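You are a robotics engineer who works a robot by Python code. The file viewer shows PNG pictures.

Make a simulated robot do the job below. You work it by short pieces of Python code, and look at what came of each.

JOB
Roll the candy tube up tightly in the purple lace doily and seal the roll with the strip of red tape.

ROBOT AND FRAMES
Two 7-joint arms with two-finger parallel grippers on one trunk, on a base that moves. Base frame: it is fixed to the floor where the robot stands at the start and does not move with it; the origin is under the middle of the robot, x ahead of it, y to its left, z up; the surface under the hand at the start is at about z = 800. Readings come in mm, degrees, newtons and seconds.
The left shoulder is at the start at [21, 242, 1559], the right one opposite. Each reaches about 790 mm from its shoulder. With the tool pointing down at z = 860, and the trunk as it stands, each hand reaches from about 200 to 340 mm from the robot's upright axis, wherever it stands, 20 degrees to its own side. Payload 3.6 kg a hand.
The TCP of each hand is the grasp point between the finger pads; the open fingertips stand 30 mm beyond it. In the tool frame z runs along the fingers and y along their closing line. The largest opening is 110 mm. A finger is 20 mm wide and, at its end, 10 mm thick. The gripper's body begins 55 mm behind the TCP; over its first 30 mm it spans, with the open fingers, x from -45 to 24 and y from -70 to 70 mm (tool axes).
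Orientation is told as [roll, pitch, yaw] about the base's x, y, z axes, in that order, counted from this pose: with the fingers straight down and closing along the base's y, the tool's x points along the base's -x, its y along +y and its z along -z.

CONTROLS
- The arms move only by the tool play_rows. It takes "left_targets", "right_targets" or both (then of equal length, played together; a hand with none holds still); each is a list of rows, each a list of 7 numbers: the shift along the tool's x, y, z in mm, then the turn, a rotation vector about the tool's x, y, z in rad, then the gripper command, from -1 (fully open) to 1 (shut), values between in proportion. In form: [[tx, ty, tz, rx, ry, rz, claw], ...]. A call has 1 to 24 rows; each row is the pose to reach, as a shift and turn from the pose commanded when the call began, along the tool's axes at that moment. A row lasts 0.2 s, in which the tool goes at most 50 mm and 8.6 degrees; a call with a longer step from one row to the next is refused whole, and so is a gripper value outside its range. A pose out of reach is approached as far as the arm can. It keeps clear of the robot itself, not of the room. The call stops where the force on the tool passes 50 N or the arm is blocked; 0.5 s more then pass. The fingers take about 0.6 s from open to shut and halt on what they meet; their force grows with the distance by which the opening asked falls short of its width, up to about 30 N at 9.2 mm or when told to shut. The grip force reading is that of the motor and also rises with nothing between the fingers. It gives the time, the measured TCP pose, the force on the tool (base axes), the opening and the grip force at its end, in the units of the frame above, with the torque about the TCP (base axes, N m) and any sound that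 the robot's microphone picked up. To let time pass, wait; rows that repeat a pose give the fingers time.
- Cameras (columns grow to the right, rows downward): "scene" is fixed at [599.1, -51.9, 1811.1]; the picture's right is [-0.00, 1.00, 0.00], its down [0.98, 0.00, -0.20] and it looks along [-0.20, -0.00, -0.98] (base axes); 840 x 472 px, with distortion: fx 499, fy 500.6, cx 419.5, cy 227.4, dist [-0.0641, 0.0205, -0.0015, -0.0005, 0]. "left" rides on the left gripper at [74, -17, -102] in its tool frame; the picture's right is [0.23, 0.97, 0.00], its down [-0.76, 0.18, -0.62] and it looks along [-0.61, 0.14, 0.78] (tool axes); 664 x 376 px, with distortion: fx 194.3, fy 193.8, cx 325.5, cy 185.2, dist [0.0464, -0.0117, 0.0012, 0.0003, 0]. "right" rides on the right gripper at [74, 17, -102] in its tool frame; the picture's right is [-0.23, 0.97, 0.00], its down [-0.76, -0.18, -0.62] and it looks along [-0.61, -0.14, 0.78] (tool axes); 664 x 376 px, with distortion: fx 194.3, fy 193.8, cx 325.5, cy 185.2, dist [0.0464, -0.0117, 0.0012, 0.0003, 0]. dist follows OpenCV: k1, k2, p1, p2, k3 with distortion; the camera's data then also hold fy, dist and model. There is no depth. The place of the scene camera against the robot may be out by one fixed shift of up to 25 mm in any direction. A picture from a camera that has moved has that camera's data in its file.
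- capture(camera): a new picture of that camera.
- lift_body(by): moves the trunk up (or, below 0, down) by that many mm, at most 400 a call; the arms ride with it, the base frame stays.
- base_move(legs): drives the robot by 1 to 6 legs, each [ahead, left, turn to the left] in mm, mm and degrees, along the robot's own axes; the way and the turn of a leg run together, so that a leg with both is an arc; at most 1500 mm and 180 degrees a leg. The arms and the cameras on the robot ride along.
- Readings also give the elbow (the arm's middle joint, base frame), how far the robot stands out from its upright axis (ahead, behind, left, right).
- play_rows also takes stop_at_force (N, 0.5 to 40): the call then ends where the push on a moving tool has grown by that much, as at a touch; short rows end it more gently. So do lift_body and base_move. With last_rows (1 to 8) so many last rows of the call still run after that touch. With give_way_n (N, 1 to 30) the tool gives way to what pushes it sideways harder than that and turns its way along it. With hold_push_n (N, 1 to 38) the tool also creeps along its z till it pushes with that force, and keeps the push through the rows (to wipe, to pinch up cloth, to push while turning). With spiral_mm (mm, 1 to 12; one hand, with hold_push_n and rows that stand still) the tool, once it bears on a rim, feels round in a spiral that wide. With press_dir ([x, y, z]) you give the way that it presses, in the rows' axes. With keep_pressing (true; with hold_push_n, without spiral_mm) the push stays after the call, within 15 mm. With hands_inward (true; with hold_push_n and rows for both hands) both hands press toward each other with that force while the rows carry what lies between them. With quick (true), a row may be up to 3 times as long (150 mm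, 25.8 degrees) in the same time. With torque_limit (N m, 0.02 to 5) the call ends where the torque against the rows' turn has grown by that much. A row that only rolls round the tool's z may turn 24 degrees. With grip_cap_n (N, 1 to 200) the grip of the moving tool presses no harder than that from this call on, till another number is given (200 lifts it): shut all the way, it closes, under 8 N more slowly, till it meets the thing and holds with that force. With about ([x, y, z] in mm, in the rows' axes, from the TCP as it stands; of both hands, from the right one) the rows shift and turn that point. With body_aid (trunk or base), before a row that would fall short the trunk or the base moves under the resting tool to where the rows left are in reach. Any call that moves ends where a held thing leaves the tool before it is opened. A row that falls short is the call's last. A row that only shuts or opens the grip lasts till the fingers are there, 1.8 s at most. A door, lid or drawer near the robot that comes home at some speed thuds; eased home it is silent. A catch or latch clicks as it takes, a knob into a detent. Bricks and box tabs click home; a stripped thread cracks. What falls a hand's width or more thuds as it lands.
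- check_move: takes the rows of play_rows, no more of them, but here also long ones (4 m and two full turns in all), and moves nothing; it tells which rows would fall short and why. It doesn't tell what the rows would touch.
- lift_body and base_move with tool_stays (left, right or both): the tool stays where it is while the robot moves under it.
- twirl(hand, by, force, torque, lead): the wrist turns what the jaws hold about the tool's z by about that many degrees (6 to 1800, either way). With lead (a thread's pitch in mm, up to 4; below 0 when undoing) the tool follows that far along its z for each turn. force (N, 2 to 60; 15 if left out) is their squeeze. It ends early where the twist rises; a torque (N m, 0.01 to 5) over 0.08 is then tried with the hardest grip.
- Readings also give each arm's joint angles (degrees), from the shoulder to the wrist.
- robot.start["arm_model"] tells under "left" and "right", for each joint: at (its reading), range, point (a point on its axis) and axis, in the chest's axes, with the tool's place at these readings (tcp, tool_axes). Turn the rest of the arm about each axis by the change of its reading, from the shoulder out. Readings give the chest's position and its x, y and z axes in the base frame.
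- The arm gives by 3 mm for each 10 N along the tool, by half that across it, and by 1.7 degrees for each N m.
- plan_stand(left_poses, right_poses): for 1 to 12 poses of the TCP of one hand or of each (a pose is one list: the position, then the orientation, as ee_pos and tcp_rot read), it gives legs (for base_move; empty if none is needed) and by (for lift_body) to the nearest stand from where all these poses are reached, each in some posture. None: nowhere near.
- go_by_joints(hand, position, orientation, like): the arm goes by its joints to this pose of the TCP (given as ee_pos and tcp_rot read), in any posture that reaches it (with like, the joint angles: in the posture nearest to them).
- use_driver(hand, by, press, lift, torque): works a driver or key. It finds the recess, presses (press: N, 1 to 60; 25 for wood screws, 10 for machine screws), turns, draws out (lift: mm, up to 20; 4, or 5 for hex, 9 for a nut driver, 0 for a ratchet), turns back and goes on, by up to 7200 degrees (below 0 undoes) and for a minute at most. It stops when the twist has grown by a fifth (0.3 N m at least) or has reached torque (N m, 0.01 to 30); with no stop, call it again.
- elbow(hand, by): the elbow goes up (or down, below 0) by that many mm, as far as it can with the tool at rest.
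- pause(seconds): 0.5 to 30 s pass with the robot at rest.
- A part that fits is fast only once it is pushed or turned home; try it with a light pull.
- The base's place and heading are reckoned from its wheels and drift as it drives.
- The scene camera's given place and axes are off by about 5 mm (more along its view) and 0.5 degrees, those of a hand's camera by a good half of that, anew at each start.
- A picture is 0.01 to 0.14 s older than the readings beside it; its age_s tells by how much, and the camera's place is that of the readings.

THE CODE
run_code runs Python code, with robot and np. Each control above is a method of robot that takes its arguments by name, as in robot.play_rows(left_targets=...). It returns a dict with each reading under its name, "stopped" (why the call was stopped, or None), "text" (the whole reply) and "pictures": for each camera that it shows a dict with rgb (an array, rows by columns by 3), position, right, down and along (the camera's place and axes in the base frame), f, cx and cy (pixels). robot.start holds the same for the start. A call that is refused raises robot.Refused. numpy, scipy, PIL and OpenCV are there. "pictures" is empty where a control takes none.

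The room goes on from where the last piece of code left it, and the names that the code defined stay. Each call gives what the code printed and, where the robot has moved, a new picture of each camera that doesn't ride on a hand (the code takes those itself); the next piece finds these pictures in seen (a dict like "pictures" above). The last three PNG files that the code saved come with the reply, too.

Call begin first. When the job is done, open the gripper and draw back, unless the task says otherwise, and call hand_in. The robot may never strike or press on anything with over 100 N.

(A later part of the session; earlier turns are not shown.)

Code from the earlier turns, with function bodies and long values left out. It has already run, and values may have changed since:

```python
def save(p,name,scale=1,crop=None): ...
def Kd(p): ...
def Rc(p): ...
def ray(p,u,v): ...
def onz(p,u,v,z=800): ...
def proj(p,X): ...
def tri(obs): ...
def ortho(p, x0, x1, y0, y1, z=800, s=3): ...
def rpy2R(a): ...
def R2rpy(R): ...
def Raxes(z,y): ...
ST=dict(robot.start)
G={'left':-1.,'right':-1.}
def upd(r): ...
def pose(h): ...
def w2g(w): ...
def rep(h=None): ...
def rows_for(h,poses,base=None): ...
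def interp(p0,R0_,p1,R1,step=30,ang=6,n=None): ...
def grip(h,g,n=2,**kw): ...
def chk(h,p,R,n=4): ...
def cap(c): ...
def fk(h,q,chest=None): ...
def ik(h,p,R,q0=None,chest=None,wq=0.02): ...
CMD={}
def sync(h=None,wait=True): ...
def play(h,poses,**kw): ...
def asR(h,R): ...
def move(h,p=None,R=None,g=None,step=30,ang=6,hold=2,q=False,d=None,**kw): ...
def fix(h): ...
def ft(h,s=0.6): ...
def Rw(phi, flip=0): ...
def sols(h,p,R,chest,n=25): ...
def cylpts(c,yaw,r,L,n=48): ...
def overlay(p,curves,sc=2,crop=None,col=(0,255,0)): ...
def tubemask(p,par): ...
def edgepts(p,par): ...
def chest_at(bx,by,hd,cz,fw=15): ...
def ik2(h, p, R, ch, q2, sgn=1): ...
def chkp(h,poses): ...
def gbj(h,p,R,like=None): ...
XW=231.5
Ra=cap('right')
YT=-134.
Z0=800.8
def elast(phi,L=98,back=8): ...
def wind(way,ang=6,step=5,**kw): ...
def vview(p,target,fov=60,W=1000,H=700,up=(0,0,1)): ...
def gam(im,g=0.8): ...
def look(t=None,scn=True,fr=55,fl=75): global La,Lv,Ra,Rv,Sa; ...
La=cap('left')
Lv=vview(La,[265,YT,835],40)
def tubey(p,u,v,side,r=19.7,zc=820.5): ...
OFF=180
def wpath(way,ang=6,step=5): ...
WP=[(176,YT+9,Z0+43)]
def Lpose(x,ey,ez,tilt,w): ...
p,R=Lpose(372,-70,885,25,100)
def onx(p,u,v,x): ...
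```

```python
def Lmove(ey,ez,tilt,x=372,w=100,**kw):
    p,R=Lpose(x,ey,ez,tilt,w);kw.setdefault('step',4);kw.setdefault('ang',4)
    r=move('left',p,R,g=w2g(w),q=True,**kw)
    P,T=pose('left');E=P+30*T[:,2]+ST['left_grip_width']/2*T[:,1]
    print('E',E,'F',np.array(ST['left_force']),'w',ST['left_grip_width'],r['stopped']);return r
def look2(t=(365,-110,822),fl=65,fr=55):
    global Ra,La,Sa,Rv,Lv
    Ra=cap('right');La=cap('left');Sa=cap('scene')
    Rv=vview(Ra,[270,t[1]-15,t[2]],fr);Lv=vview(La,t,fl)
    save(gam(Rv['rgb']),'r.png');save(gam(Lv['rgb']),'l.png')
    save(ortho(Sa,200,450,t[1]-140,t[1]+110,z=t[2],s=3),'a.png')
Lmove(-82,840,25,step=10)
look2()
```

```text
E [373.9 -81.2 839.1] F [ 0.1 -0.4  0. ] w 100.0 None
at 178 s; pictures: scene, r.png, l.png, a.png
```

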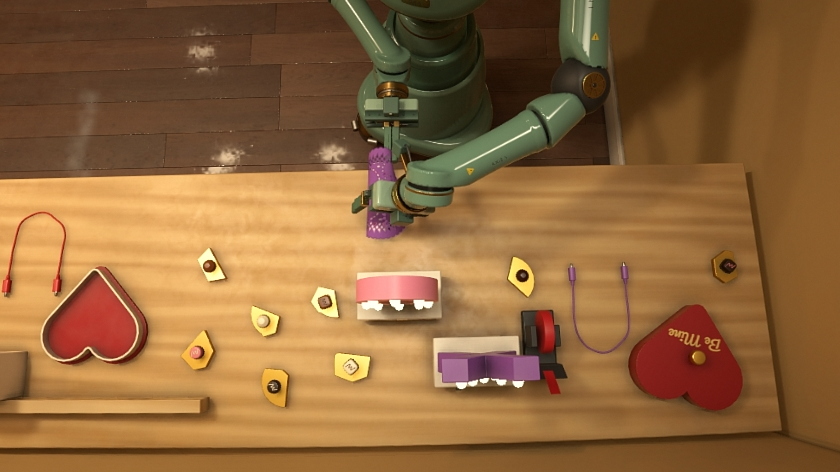

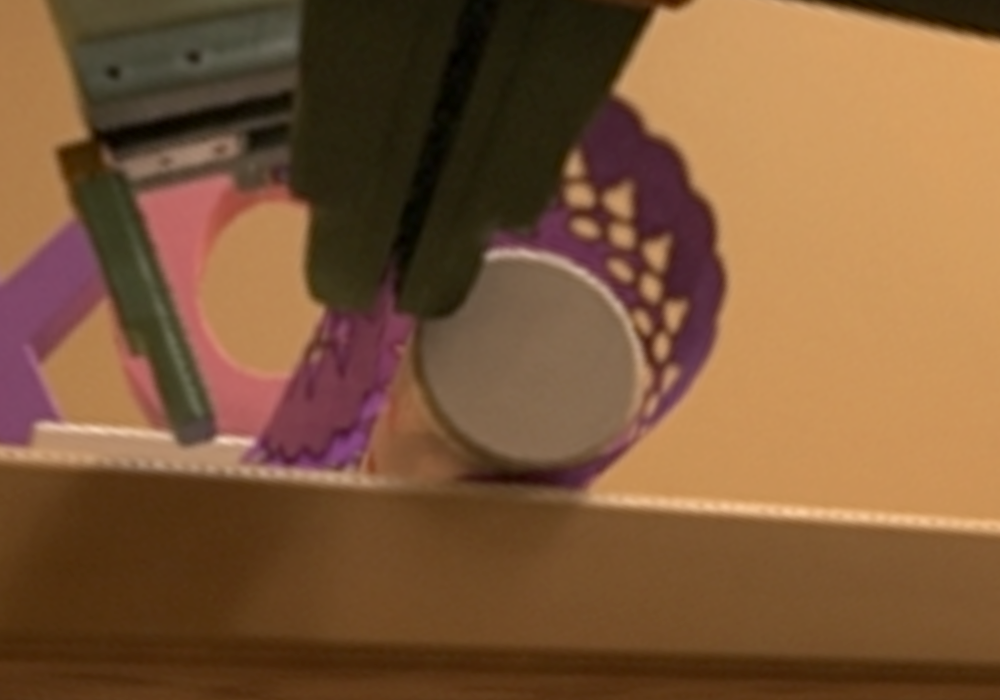

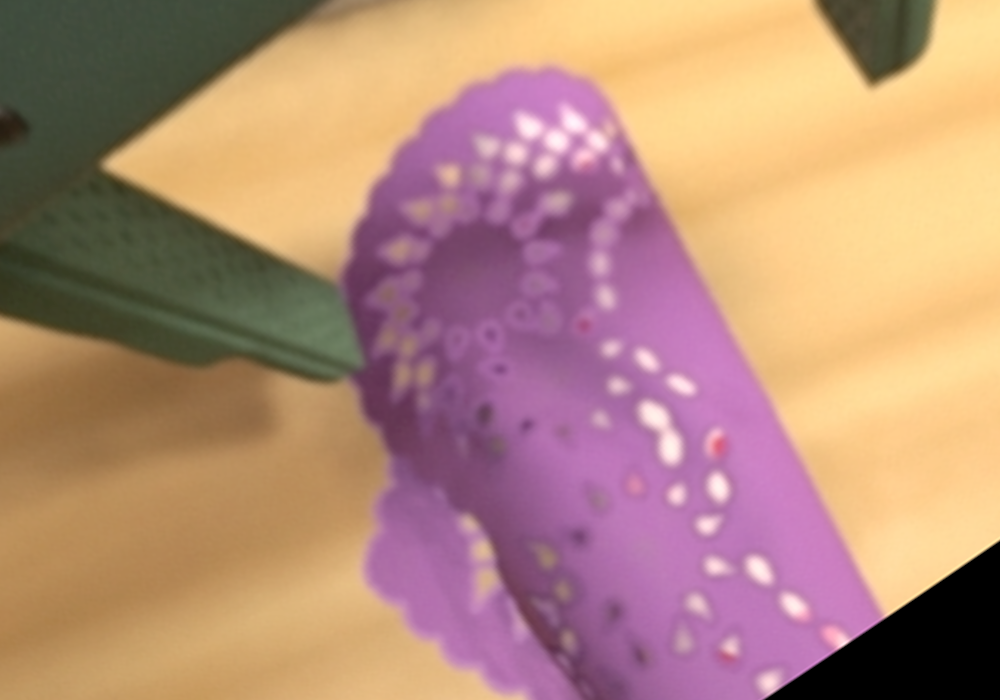

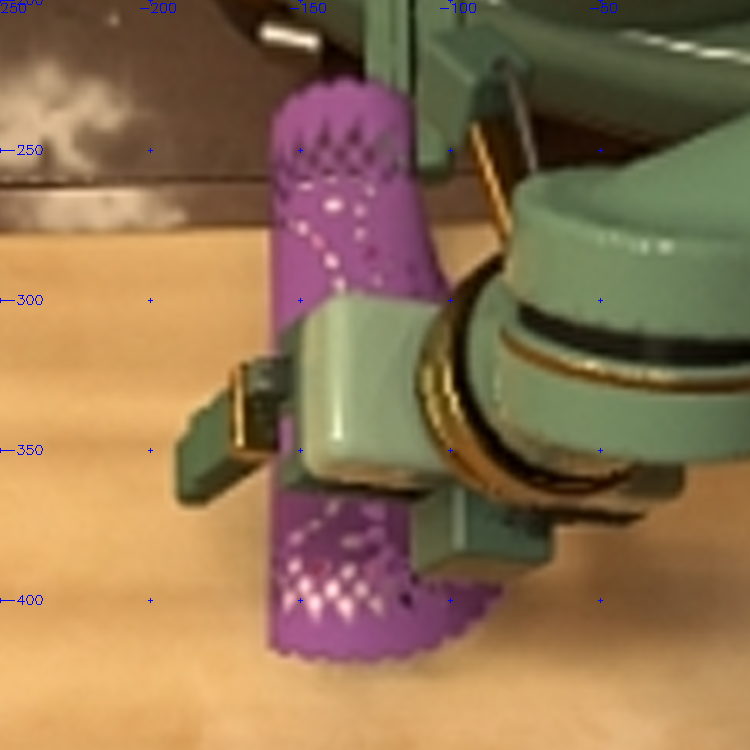

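```python
Lmove(-86,829,25,step=3,hold=0)
Lmove(-95,820,27,step=3,hold=0)
Lmove(-102,815,30,step=3)
look2()
```

```text
E [372.  -84.3 829. ] F [ 0.  -0.3  0.1] w 100.0 None
E [372.3 -95.  819.4] F [-0.4 -0.3 -0.1] w 100.0 None
E [ 373.8 -101.3  814.5] F [ 0.4 -0.1  0.2] w 100.0 None
at 181 s; pictures: scene, r.png, l.png, a.png
```

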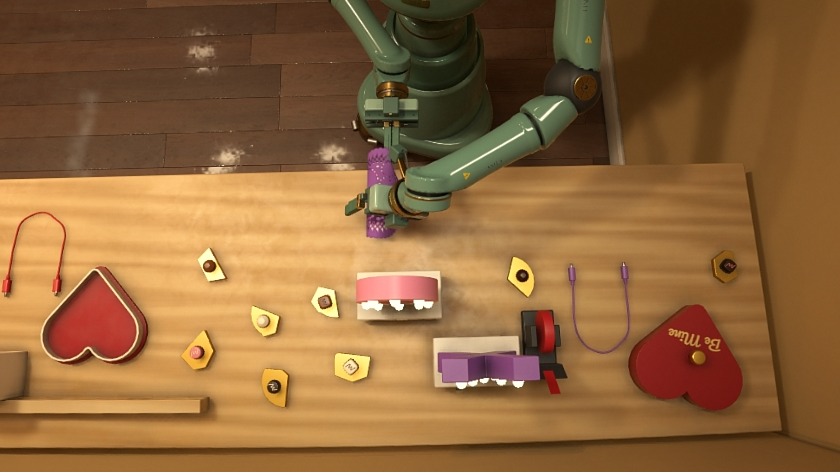

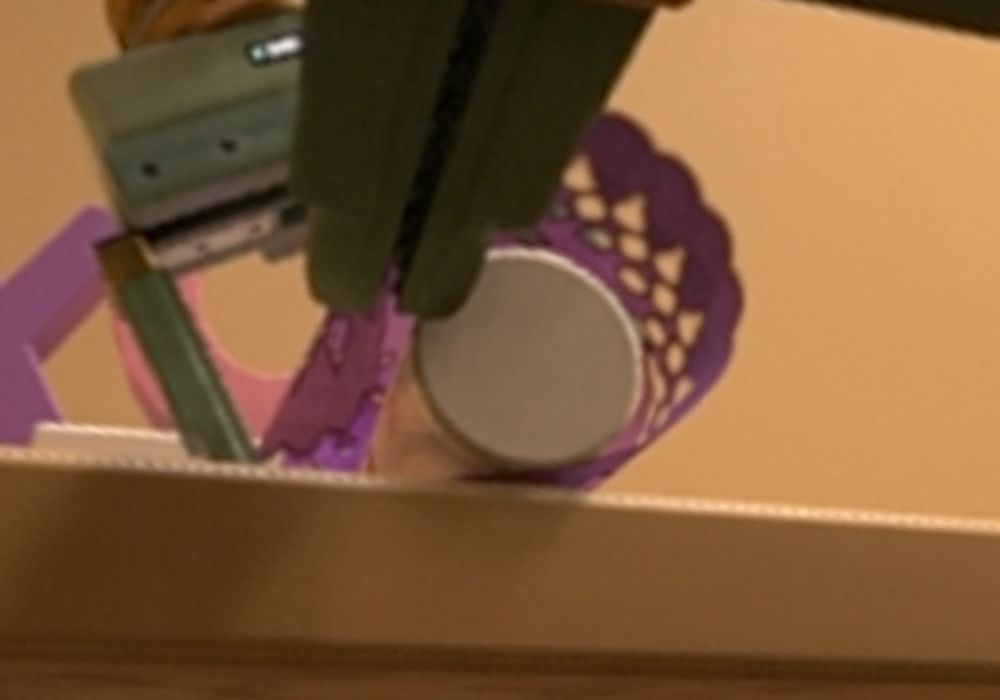

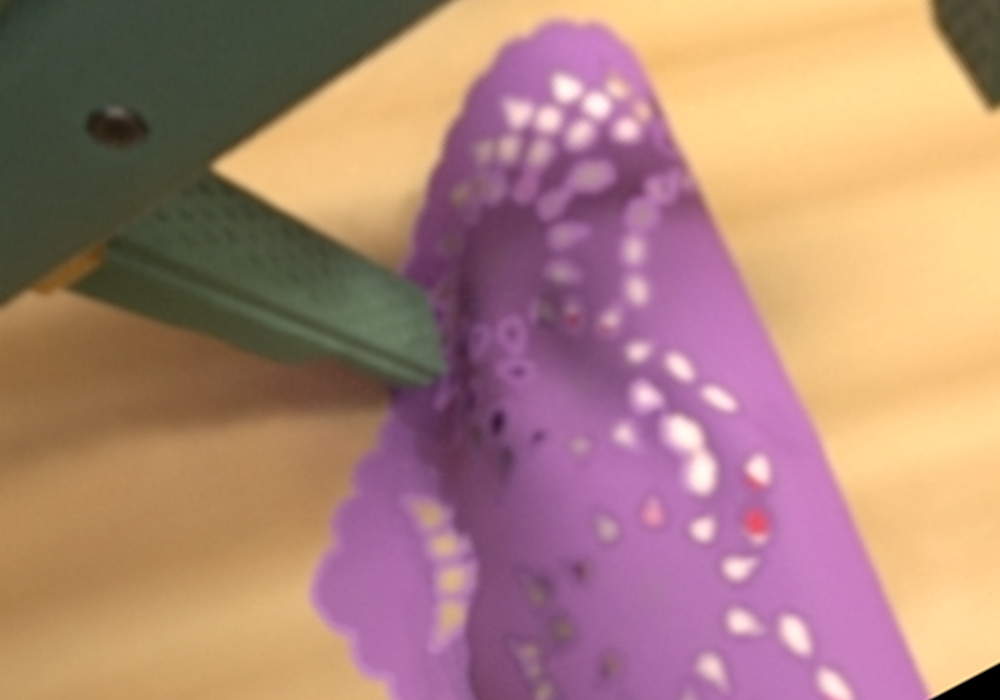

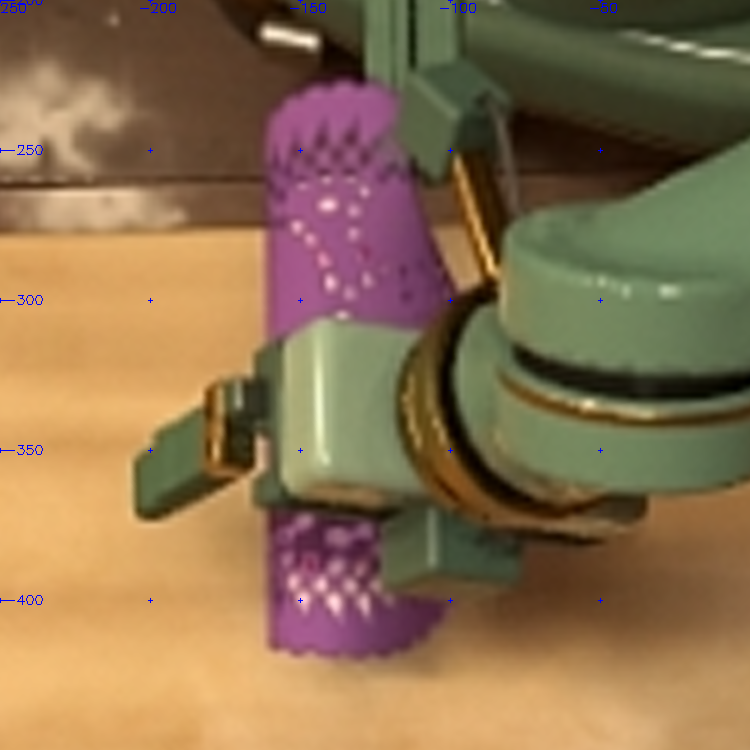

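```python
Lmove(-104,821,25,step=2)
look2(fl=50)
```

```text
E [ 373.1 -104.8  822.3] F [ 0.4  0.2 -0.3] w 100.0 None
at 183 s; pictures: scene, r.png, l.png, a.png
```

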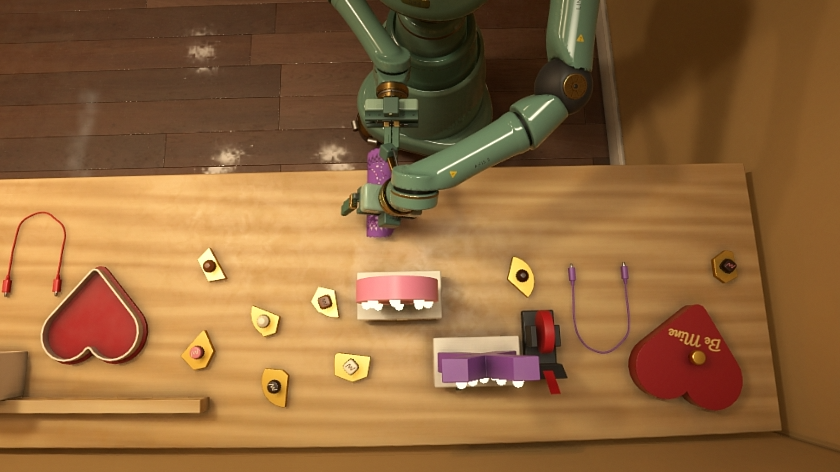

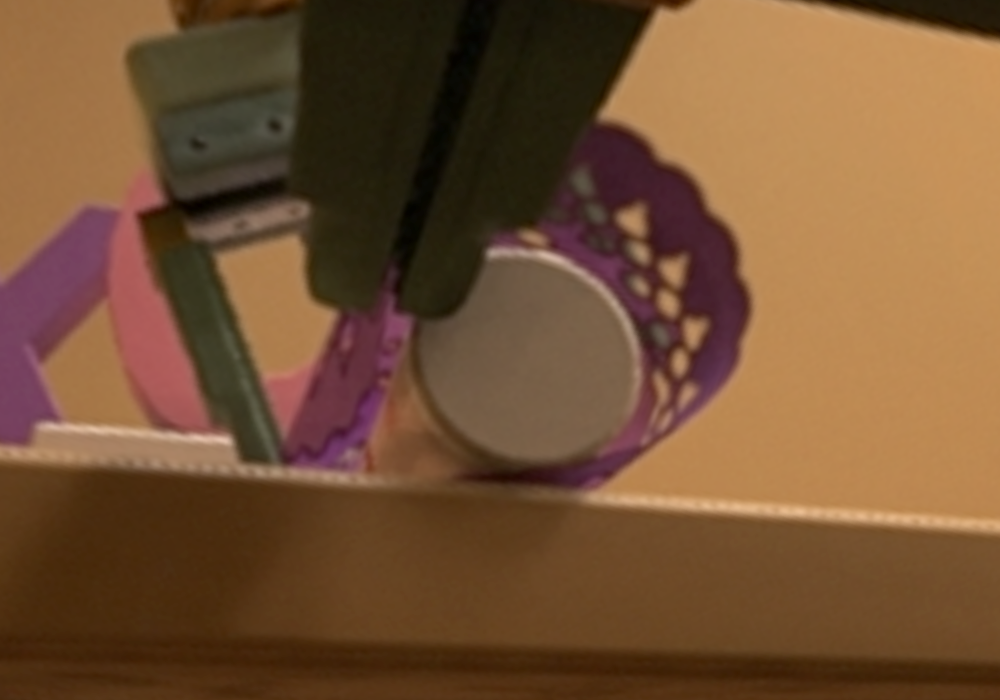

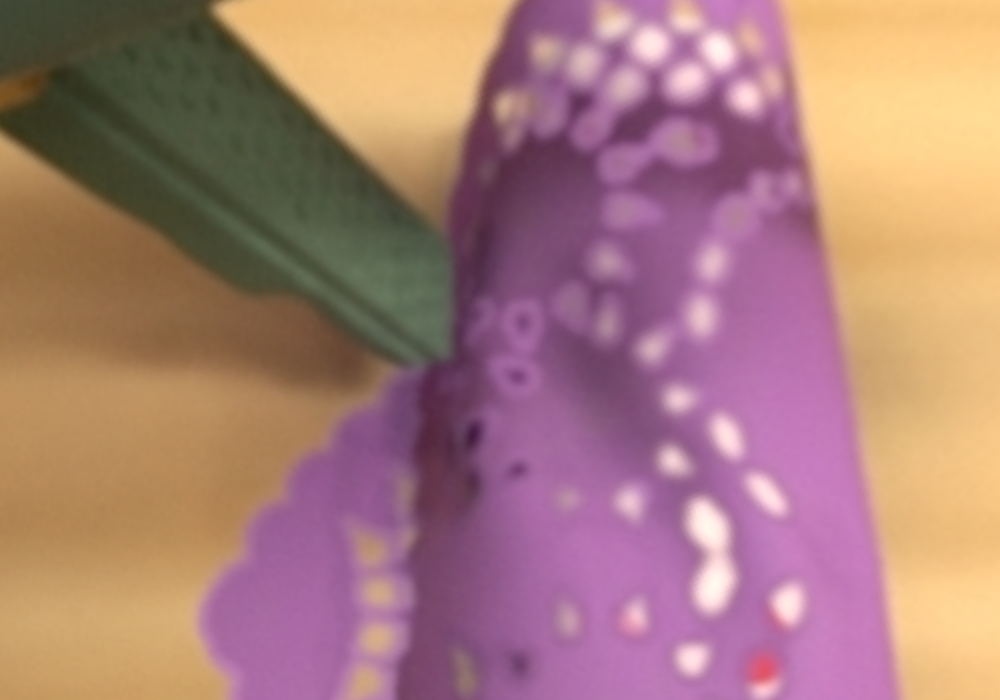

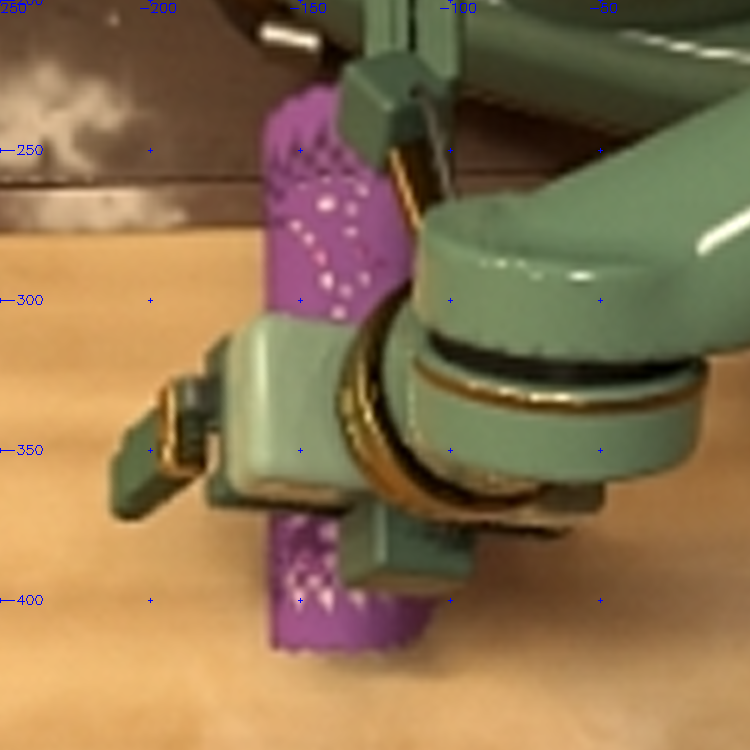

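```python
def play2(PL,PR,**kw):
    r=None
    for i in range(0,len(PL),24):
        a,b=PL[i:i+24],PR[i:i+24]
        r=upd(robot.play_rows(left_targets=rows_for('left',a,CMD['left']),right_targets=rows_for('right',b,CMD['right']),**kw))
        G['left']=a[-1][2];G['right']=b[-1][2]
        if r['stopped']: sync(wait=False);break
        CMD['left']=(np.array(a[-1][0]),a[-1][1]);CMD['right']=(np.array(b[-1][0]),b[-1][1])
        if 'short' in r['text']: print('!!',[l for l in r['text'].split('\n') if 'short' in l])
    return r
def both(wr,lp,lR,n=6,hold=2,gl=None):
    f,y,z=wr;gl=G['left'] if gl is None else gl
    PR=[(a,b,G['right']) for a,b in interp(*CMD['right'],np.array([XW,y,z]),Rw(f-OFF),n=n)]
    PL=[(a,b,gl) for a,b in interp(*CMD['left'],np.array(lp,float),lR,n=n)]
    r=play2(PL+[PL[-1]]*hold,PR+[PR[-1]]*hold);WP.append(wr);rep('right')
    P,T=pose('left');print('E',P+30*T[:,2]+ST['left_grip_width']/2*T[:,1],'F',np.array(ST['left_force']));return r
YT=-131.
both((295,YT+24,Z0+26),*Lpose(372,YT+22,Z0+19,28,100))
look2(fl=50)
```

```text
right p [ 231.6 -107.2  826.5] r [-90.2 -64.8  90.1] F [ 0.8 -0.7 -0.6] w 1.4 gf 29.9 q [   2.    1.  -46.   85.   62.   38. -107.] stop: None
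E [ 372.6 -109.   818.3] F [-0.1 -0.3 -0.1]
at 184 s; pictures: scene, r.png, l.png, a.png
```

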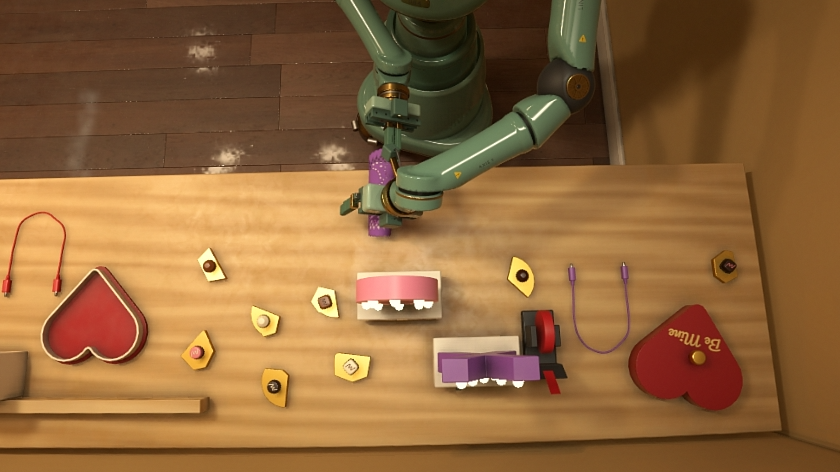

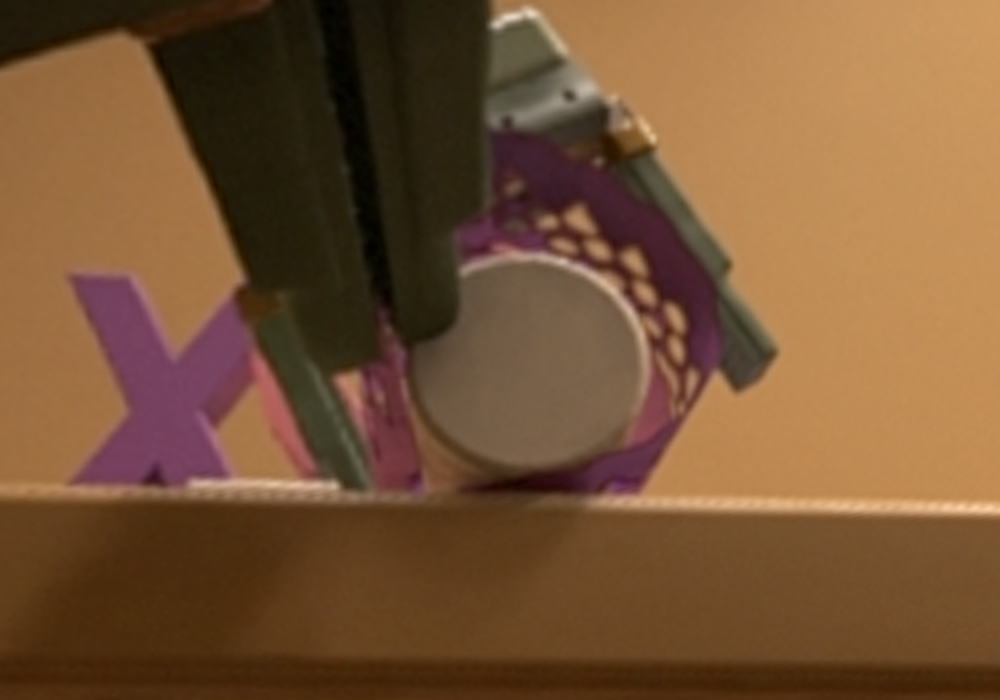

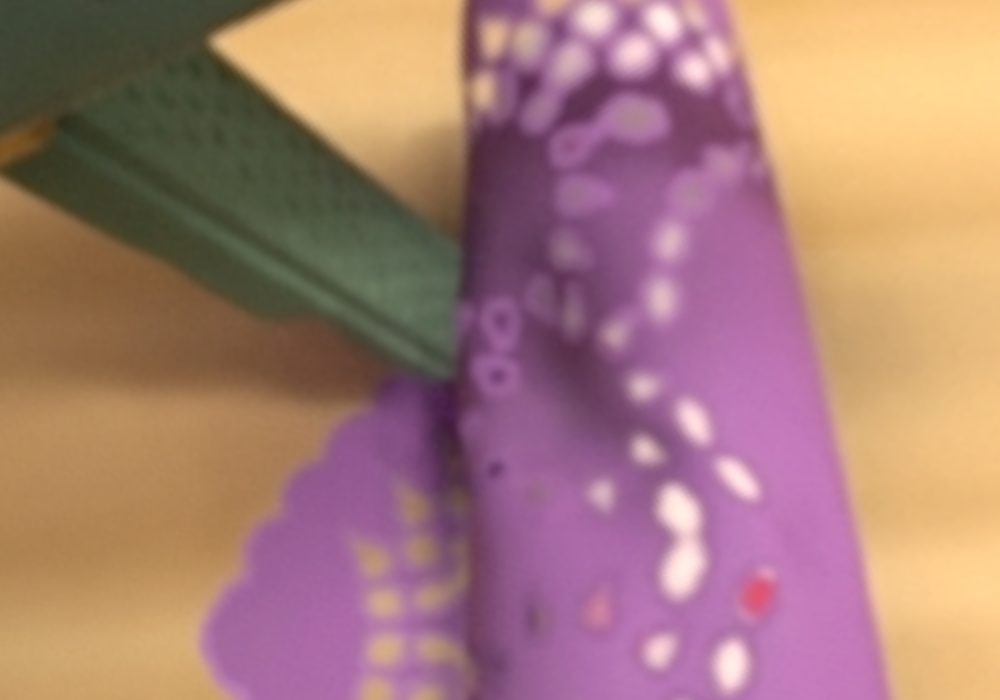

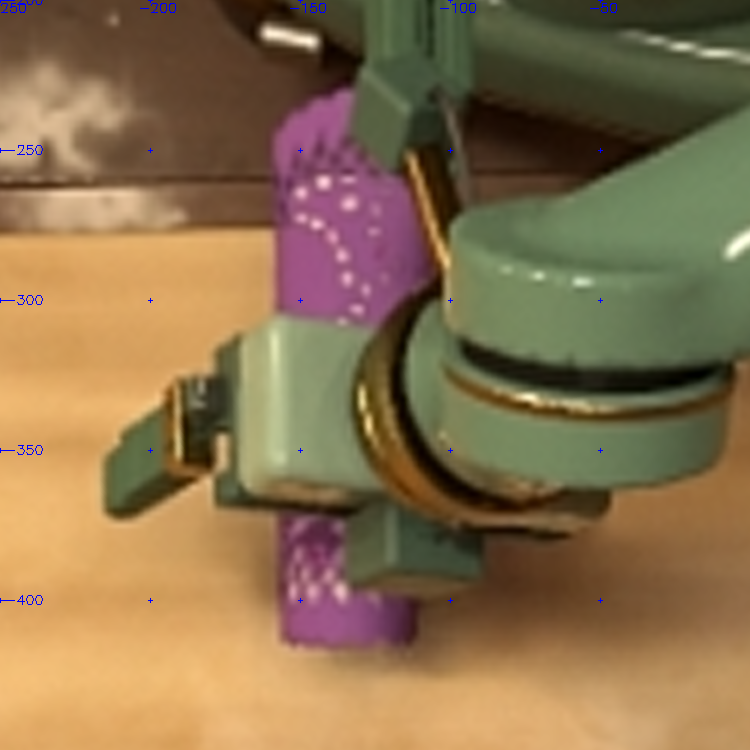

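```python
print(onx(Rv,530,362,264.5))
both((315,YT+23,Z0+17.5),*Lpose(372,YT+19.5,Z0+14,34,100))
both((330,YT+17,Z0+9),*Lpose(372,YT+16.5,Z0+9.5,40,100))
look2(fl=50)
```

```text
[ 264.5 -129.5  817.3]
right p [ 232.7 -106.9  820.8] r [-90.  -44.7  90. ] F [-0.2  0.5  0.8] w 1.4 gf 30.0 q [   0.   -0.  -44.   84.   57.   36. -123.] stop: None
E [ 372.5 -109.6  814. ] F [ 0.6 -0.2 -0.6]
right p [ 231.6 -112.7  811.3] r [-90.  -29.9  89.7] F [0.3 0.6 0.2] w 1.4 gf 29.9 q [  -0.   -1.  -41.   82.   52.   34. -132.] stop: None
E [ 373.2 -113.4  809.5] F [-0.3 -0.6  0.1]
at 188 s; pictures: scene, r.png, l.png, a.png
```

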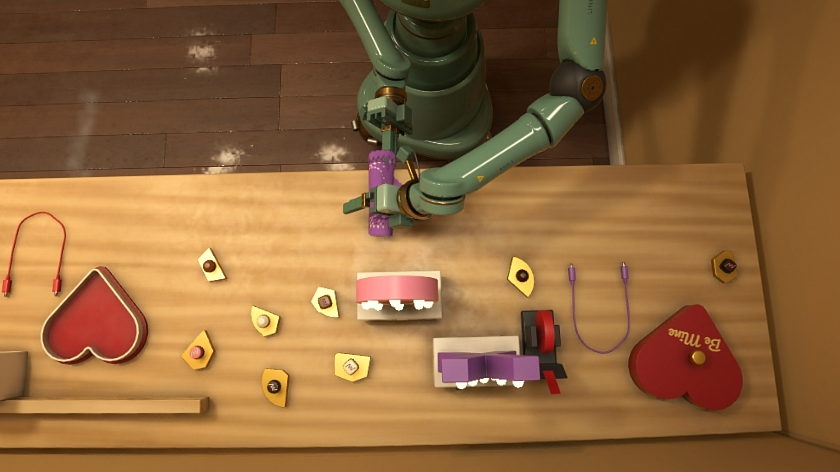

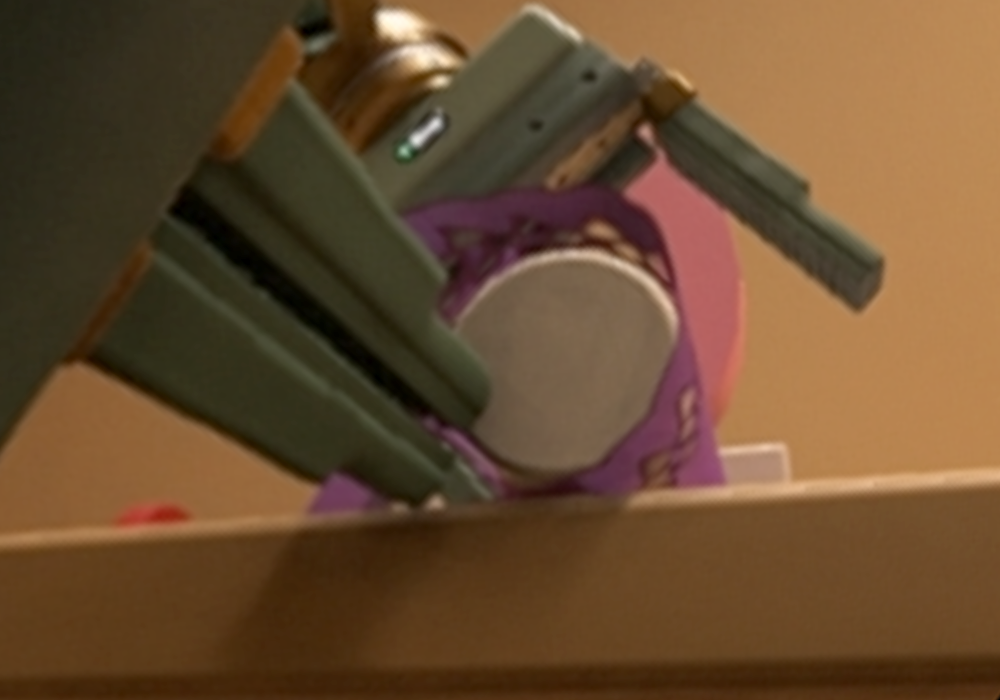

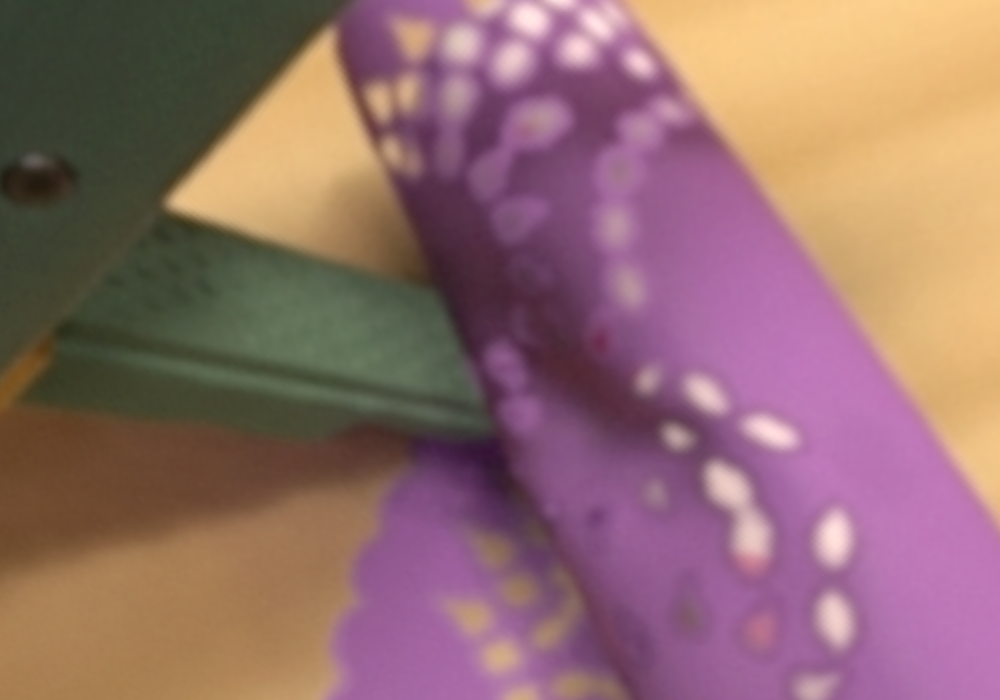

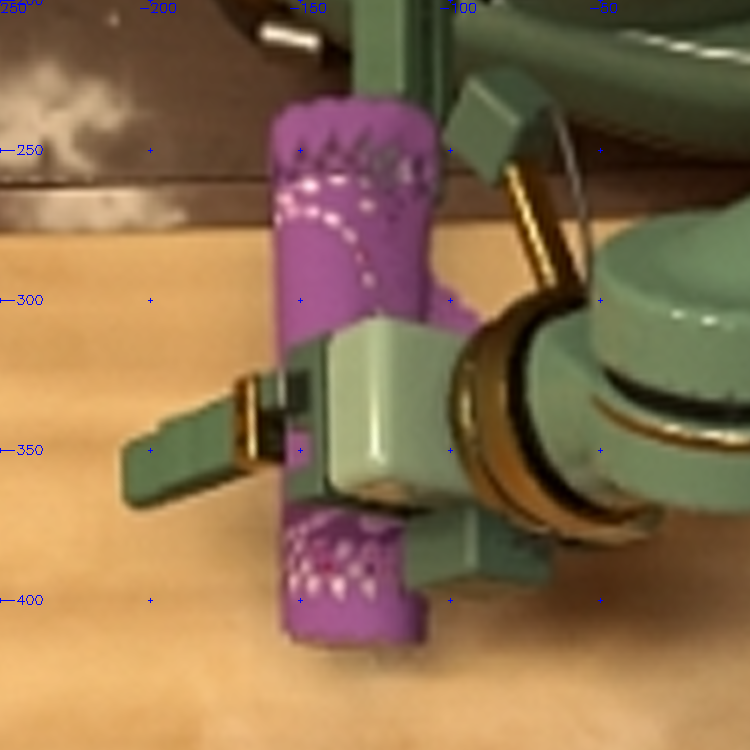

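```python
print(onx(Rv,563,362,264.5))
both((348,YT+16,Z0+3.5),*Lpose(372,YT+23,Z0+9.5,40,100))
both((364,YT+15,Z0+1.5),*Lpose(372,YT+31,Z0+10,40,100))
look2(fl=70,t=(350,-100,822))
```

```text
[ 264.5 -136.9  816.2]
right p [ 231.6 -115.   806.3] r [-90.  -12.   90.1] F [-1.  -0.8  0.9] w 1.4 gf 30.0 q [  -1.   -2.  -39.   81.   48.   33. -146.] stop: None
E [ 373.5 -105.1  810.1] F [ 0.   0.4 -0.4]
right p [ 231.7 -115.5  802.9] r [-90.3   4.   90. ] F [ 0.  -0.1 -0.1] w 1.4 gf 29.9 q [  -0.   -2.  -39.   80.   46.   34. -161.] stop: None
E [373.6 -98.5 810.9] F [ 0.4 -0.1  0.4]
at 192 s; pictures: scene, r.png, l.png, a.png
```

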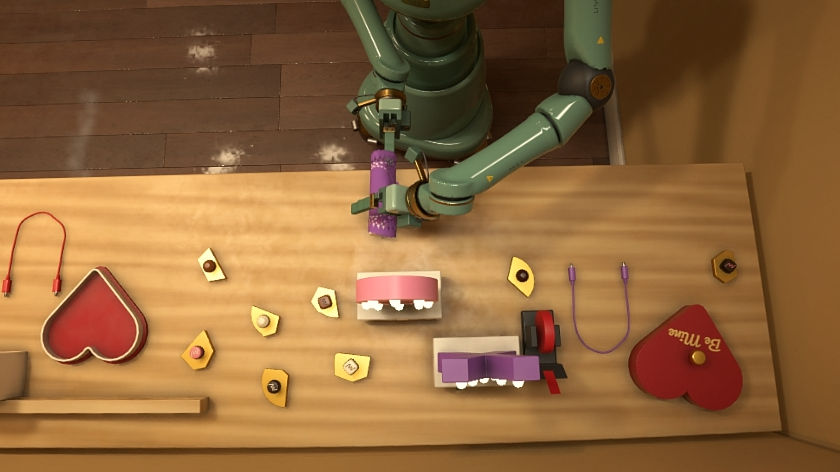

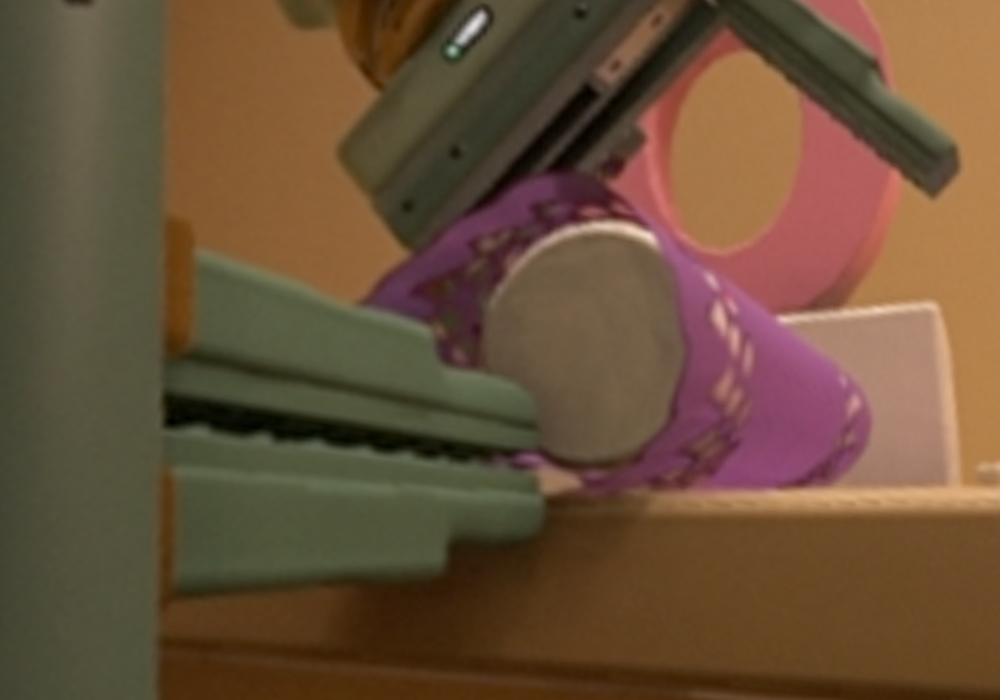

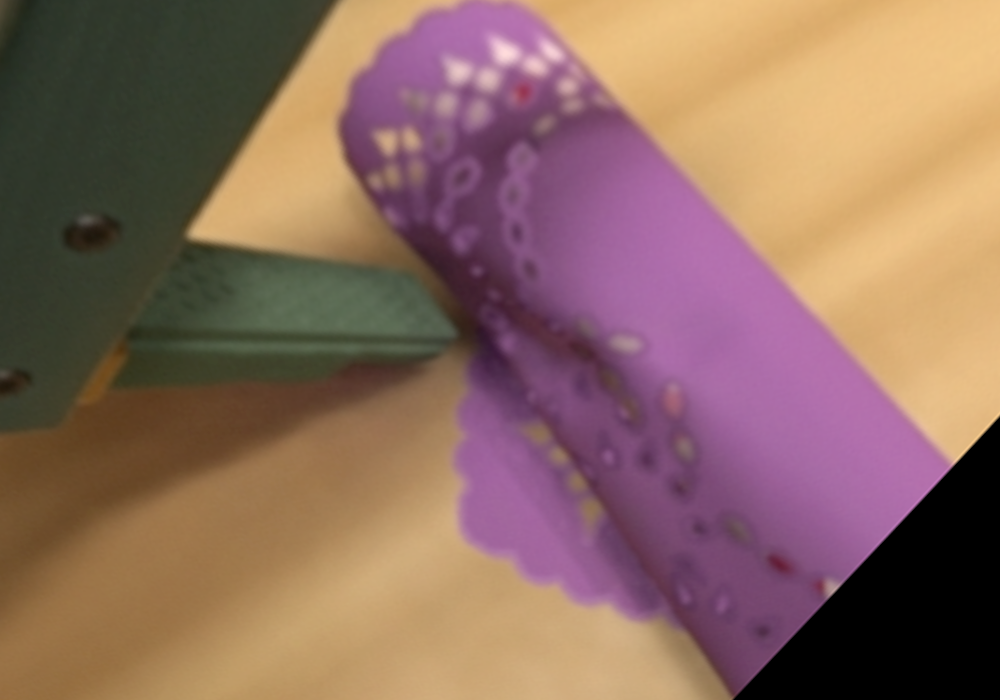

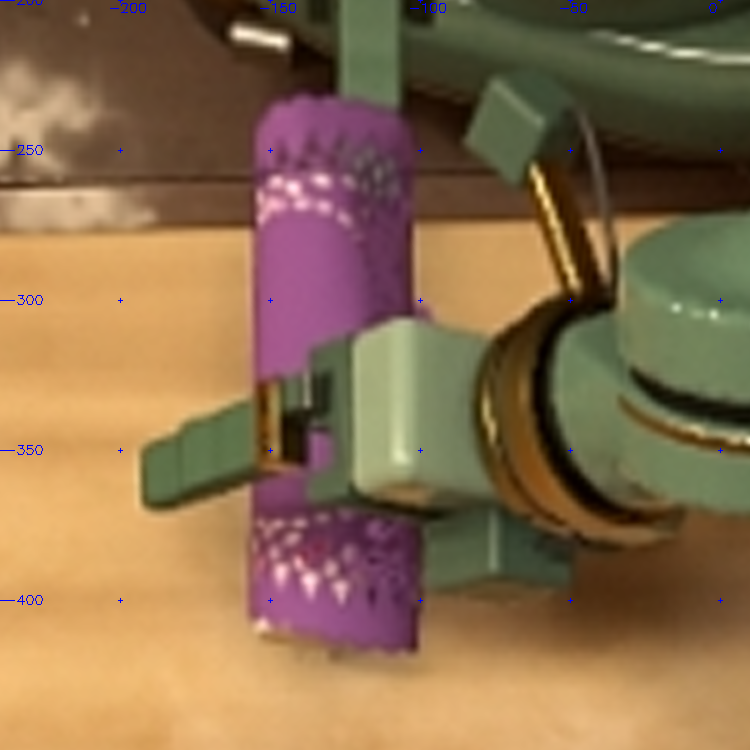

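```python
Lmove(-75,825,40,step=6,hold=0)
Lmove(-40,880,30,step=15,hold=0)
move('left',[345,-25,880],[0,-28,-90],g=-1,hold=3)
look(t=[335,-115,820],fl=65)
```

```text
E [371.4 -74.  825.2] F [-0.3  1.2  0.5] w 100.0 None
E [371.2 -39.  877.6] F [ 0.5 -0.8  0.9] w 100.0 None
left p [345.5 -23.7 880.6] r [ -0.1 -28.  -90.3] F [-0.2  0.9 -0.6] w 109.9 gf 0.1 q [ 59.  38. -65.  91.  97. -78. -10.] stop: None
at 198 s; pictures: scene, r.png, l.png, a.png
```

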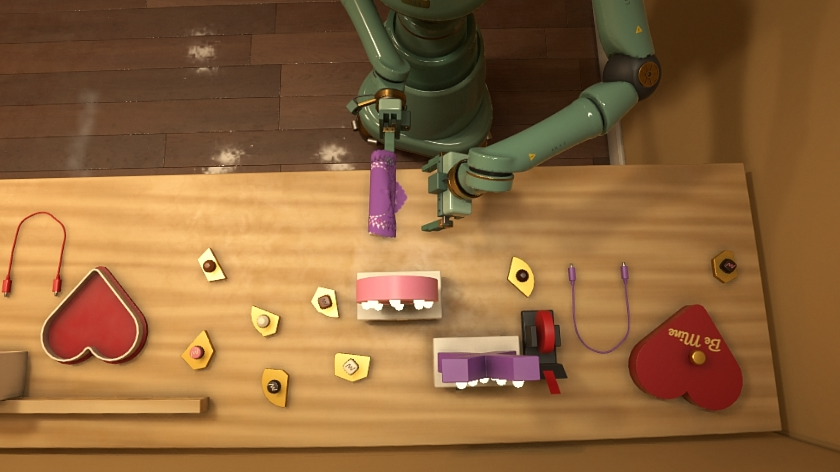

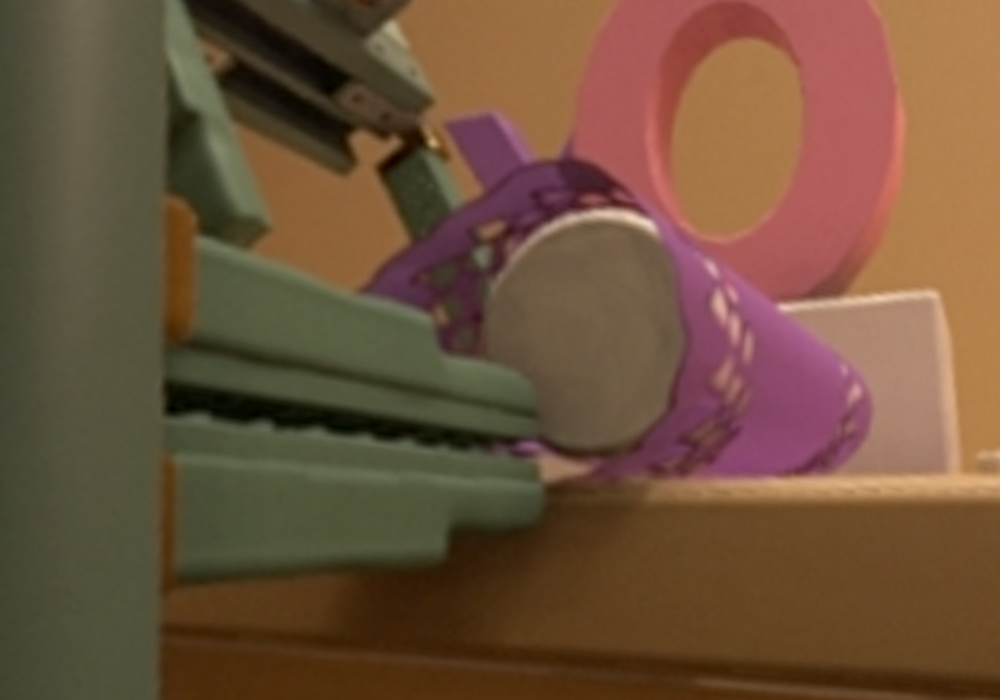

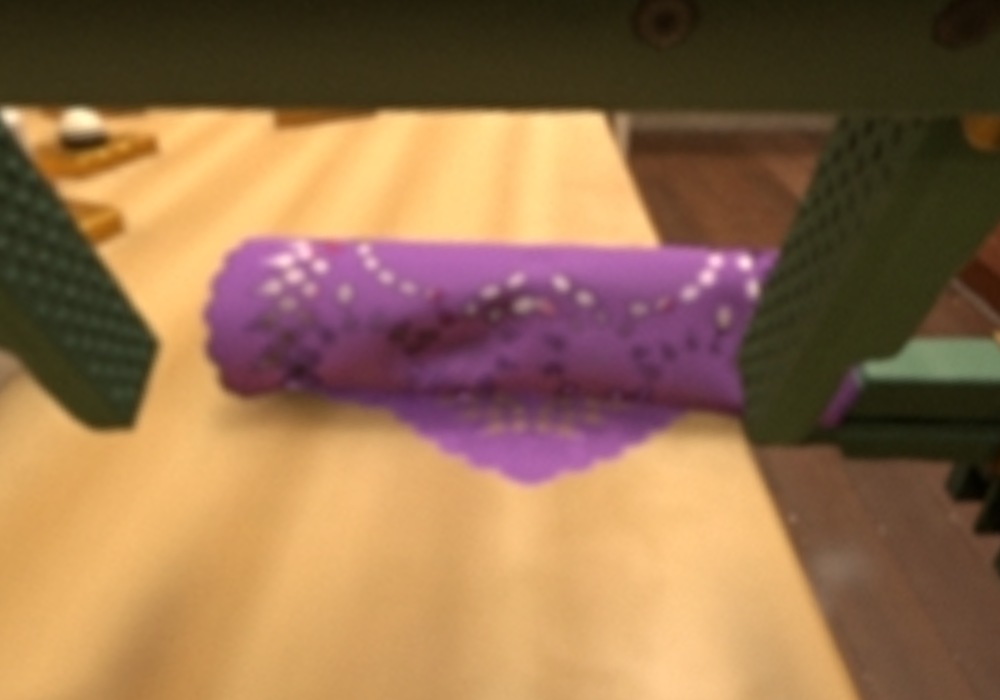

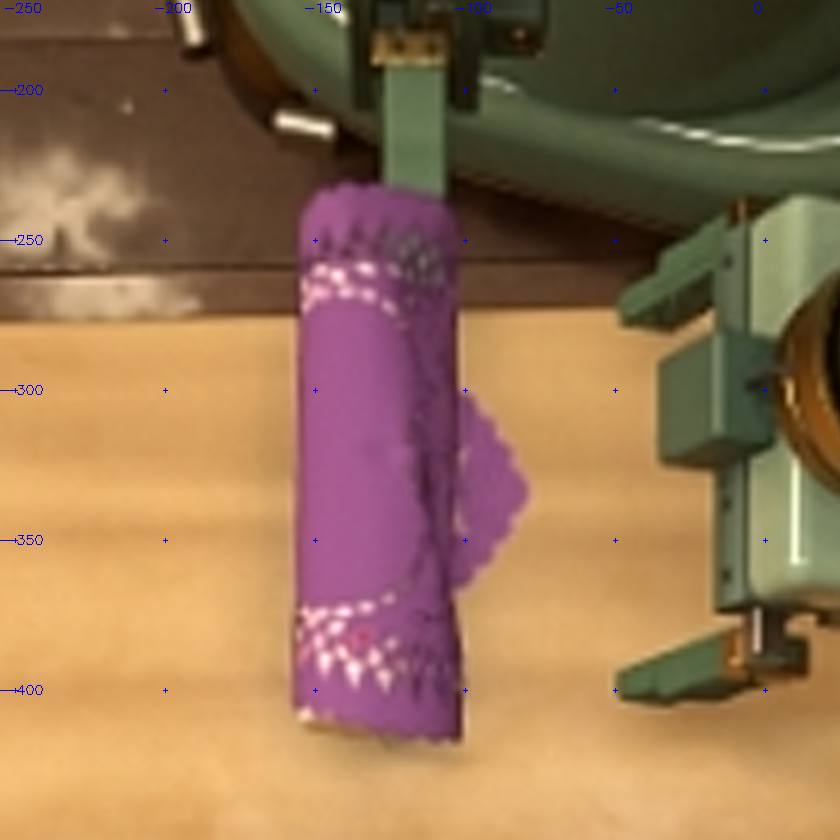

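```python
move('left',[332,-83,865],[0,0,-90],g=1,hold=3)
fix('left')
move('left',[332,-83,838],step=6,hold=2)
move('left',[332,-83,824],step=1,stop_at_force=3,hold=0)
move('left',d=[0,0,-2.2],hold=3);ft('left')
F0=ft('right',1.5)
for y in [-120,-124,-128]:
    wind([(364,y,Z0+1.5)],step=2);ft('right',1.0)
look(t=[335,-125,820],fl=75)
```

```text
left p [331.7 -82.5 864.5] r [ -0.1  -0.1 -90.3] F [ 0.4 -0.3  0.7] w 0.0 gf 22.9 q [  72.   16.  -81.   75.   99. -103.   15.] stop: None
left p [333.1 -82.3 864.6] r [ -0.1  -0.1 -90.3] F [-0.1 -0.8 -0.3] w 0.0 gf 23.4 q [  72.   16.  -81.   74.   99. -103.   14.] stop: None
left p [330.4 -84.4 837.9] r [  0.1   0.2 -90. ] F [ 0.2 -0.2  0.3] w 0.0 gf 23.3 q [  69.   15.  -81.   72.   95. -100.   12.] stop: None
left p [332.7 -83.4 830.9] r [  0.1   0.2 -90. ] F [ 0.1 -0.1  2.2] w 0.0 gf 23.4 q [ 69.  14. -81.  70.  94. -99.  11.] stop: stopped in row 10 (left hand): the force on the tool changed by as much as was asked; the commanded pose now lies on the row's line, as far along as the tool got
left p [332.5 -83.4 830.9] r [  0.2   0.2 -89.9] F [1.  1.1 5.6] w 0.0 gf 22.7 q [ 69.  14. -81.  70.  94. -99.  11.] stop: None
left p [332.5 -83.4 830.9] r [  0.2   0.2 -89.9] F [0.4 1.  6.3] T [0.0, 0.01, 0.04] w 0.0
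right p [ 231.1 -115.1  803.5] r [-90.3   4.   89.9] F [ 0.5 -0.1  0.3] T [0.05, -0.02, 0.0] w 1.4
right p [ 233.2 -119.4  804.7] r [-90.3   4.   90. ] F [-0.3  1.6  0.7] w 1.4 gf 29.9 q [  -1.   -2.  -38.   80.   45.   32. -160.] stop: None
right p [ 233.1 -119.4  804.6] r [-90.3   4.   90. ] F [ 0.2  0.  -0.6] T [0.05, 0.02, 0.07] w 1.4
right p [ 231.8 -124.   803.8] r [-90.3   4.   90.1] F [ 0.4  1.4 -0.5] w 1.4 gf 30.1 q [  -1.   -2.  -38.   81.   45.   32. -159.] stop: None
right p [ 231.9 -124.   803.9] r [-90.3   4.   90. ] F [0.9 0.8 0. ] T [0.05, -0.01, 0.07] w 1.4
right p [ 232.4 -127.   804.8] r [-90.3   3.8  90.2] F [ 1.3  2.2 -0.1] w 1.4 gf 29.7 q [  -1.   -2.  -37.   81.   45.   32. -159.] stop: None
right p [ 232.4 -127.1  804.8] r [-90.2   4.   90. ] F [2.1 2.7 0.2] T [0.04, 0.02, 0.15] w 1.4
at 214 s; pictures: scene, r.png, l.png, a.png
```

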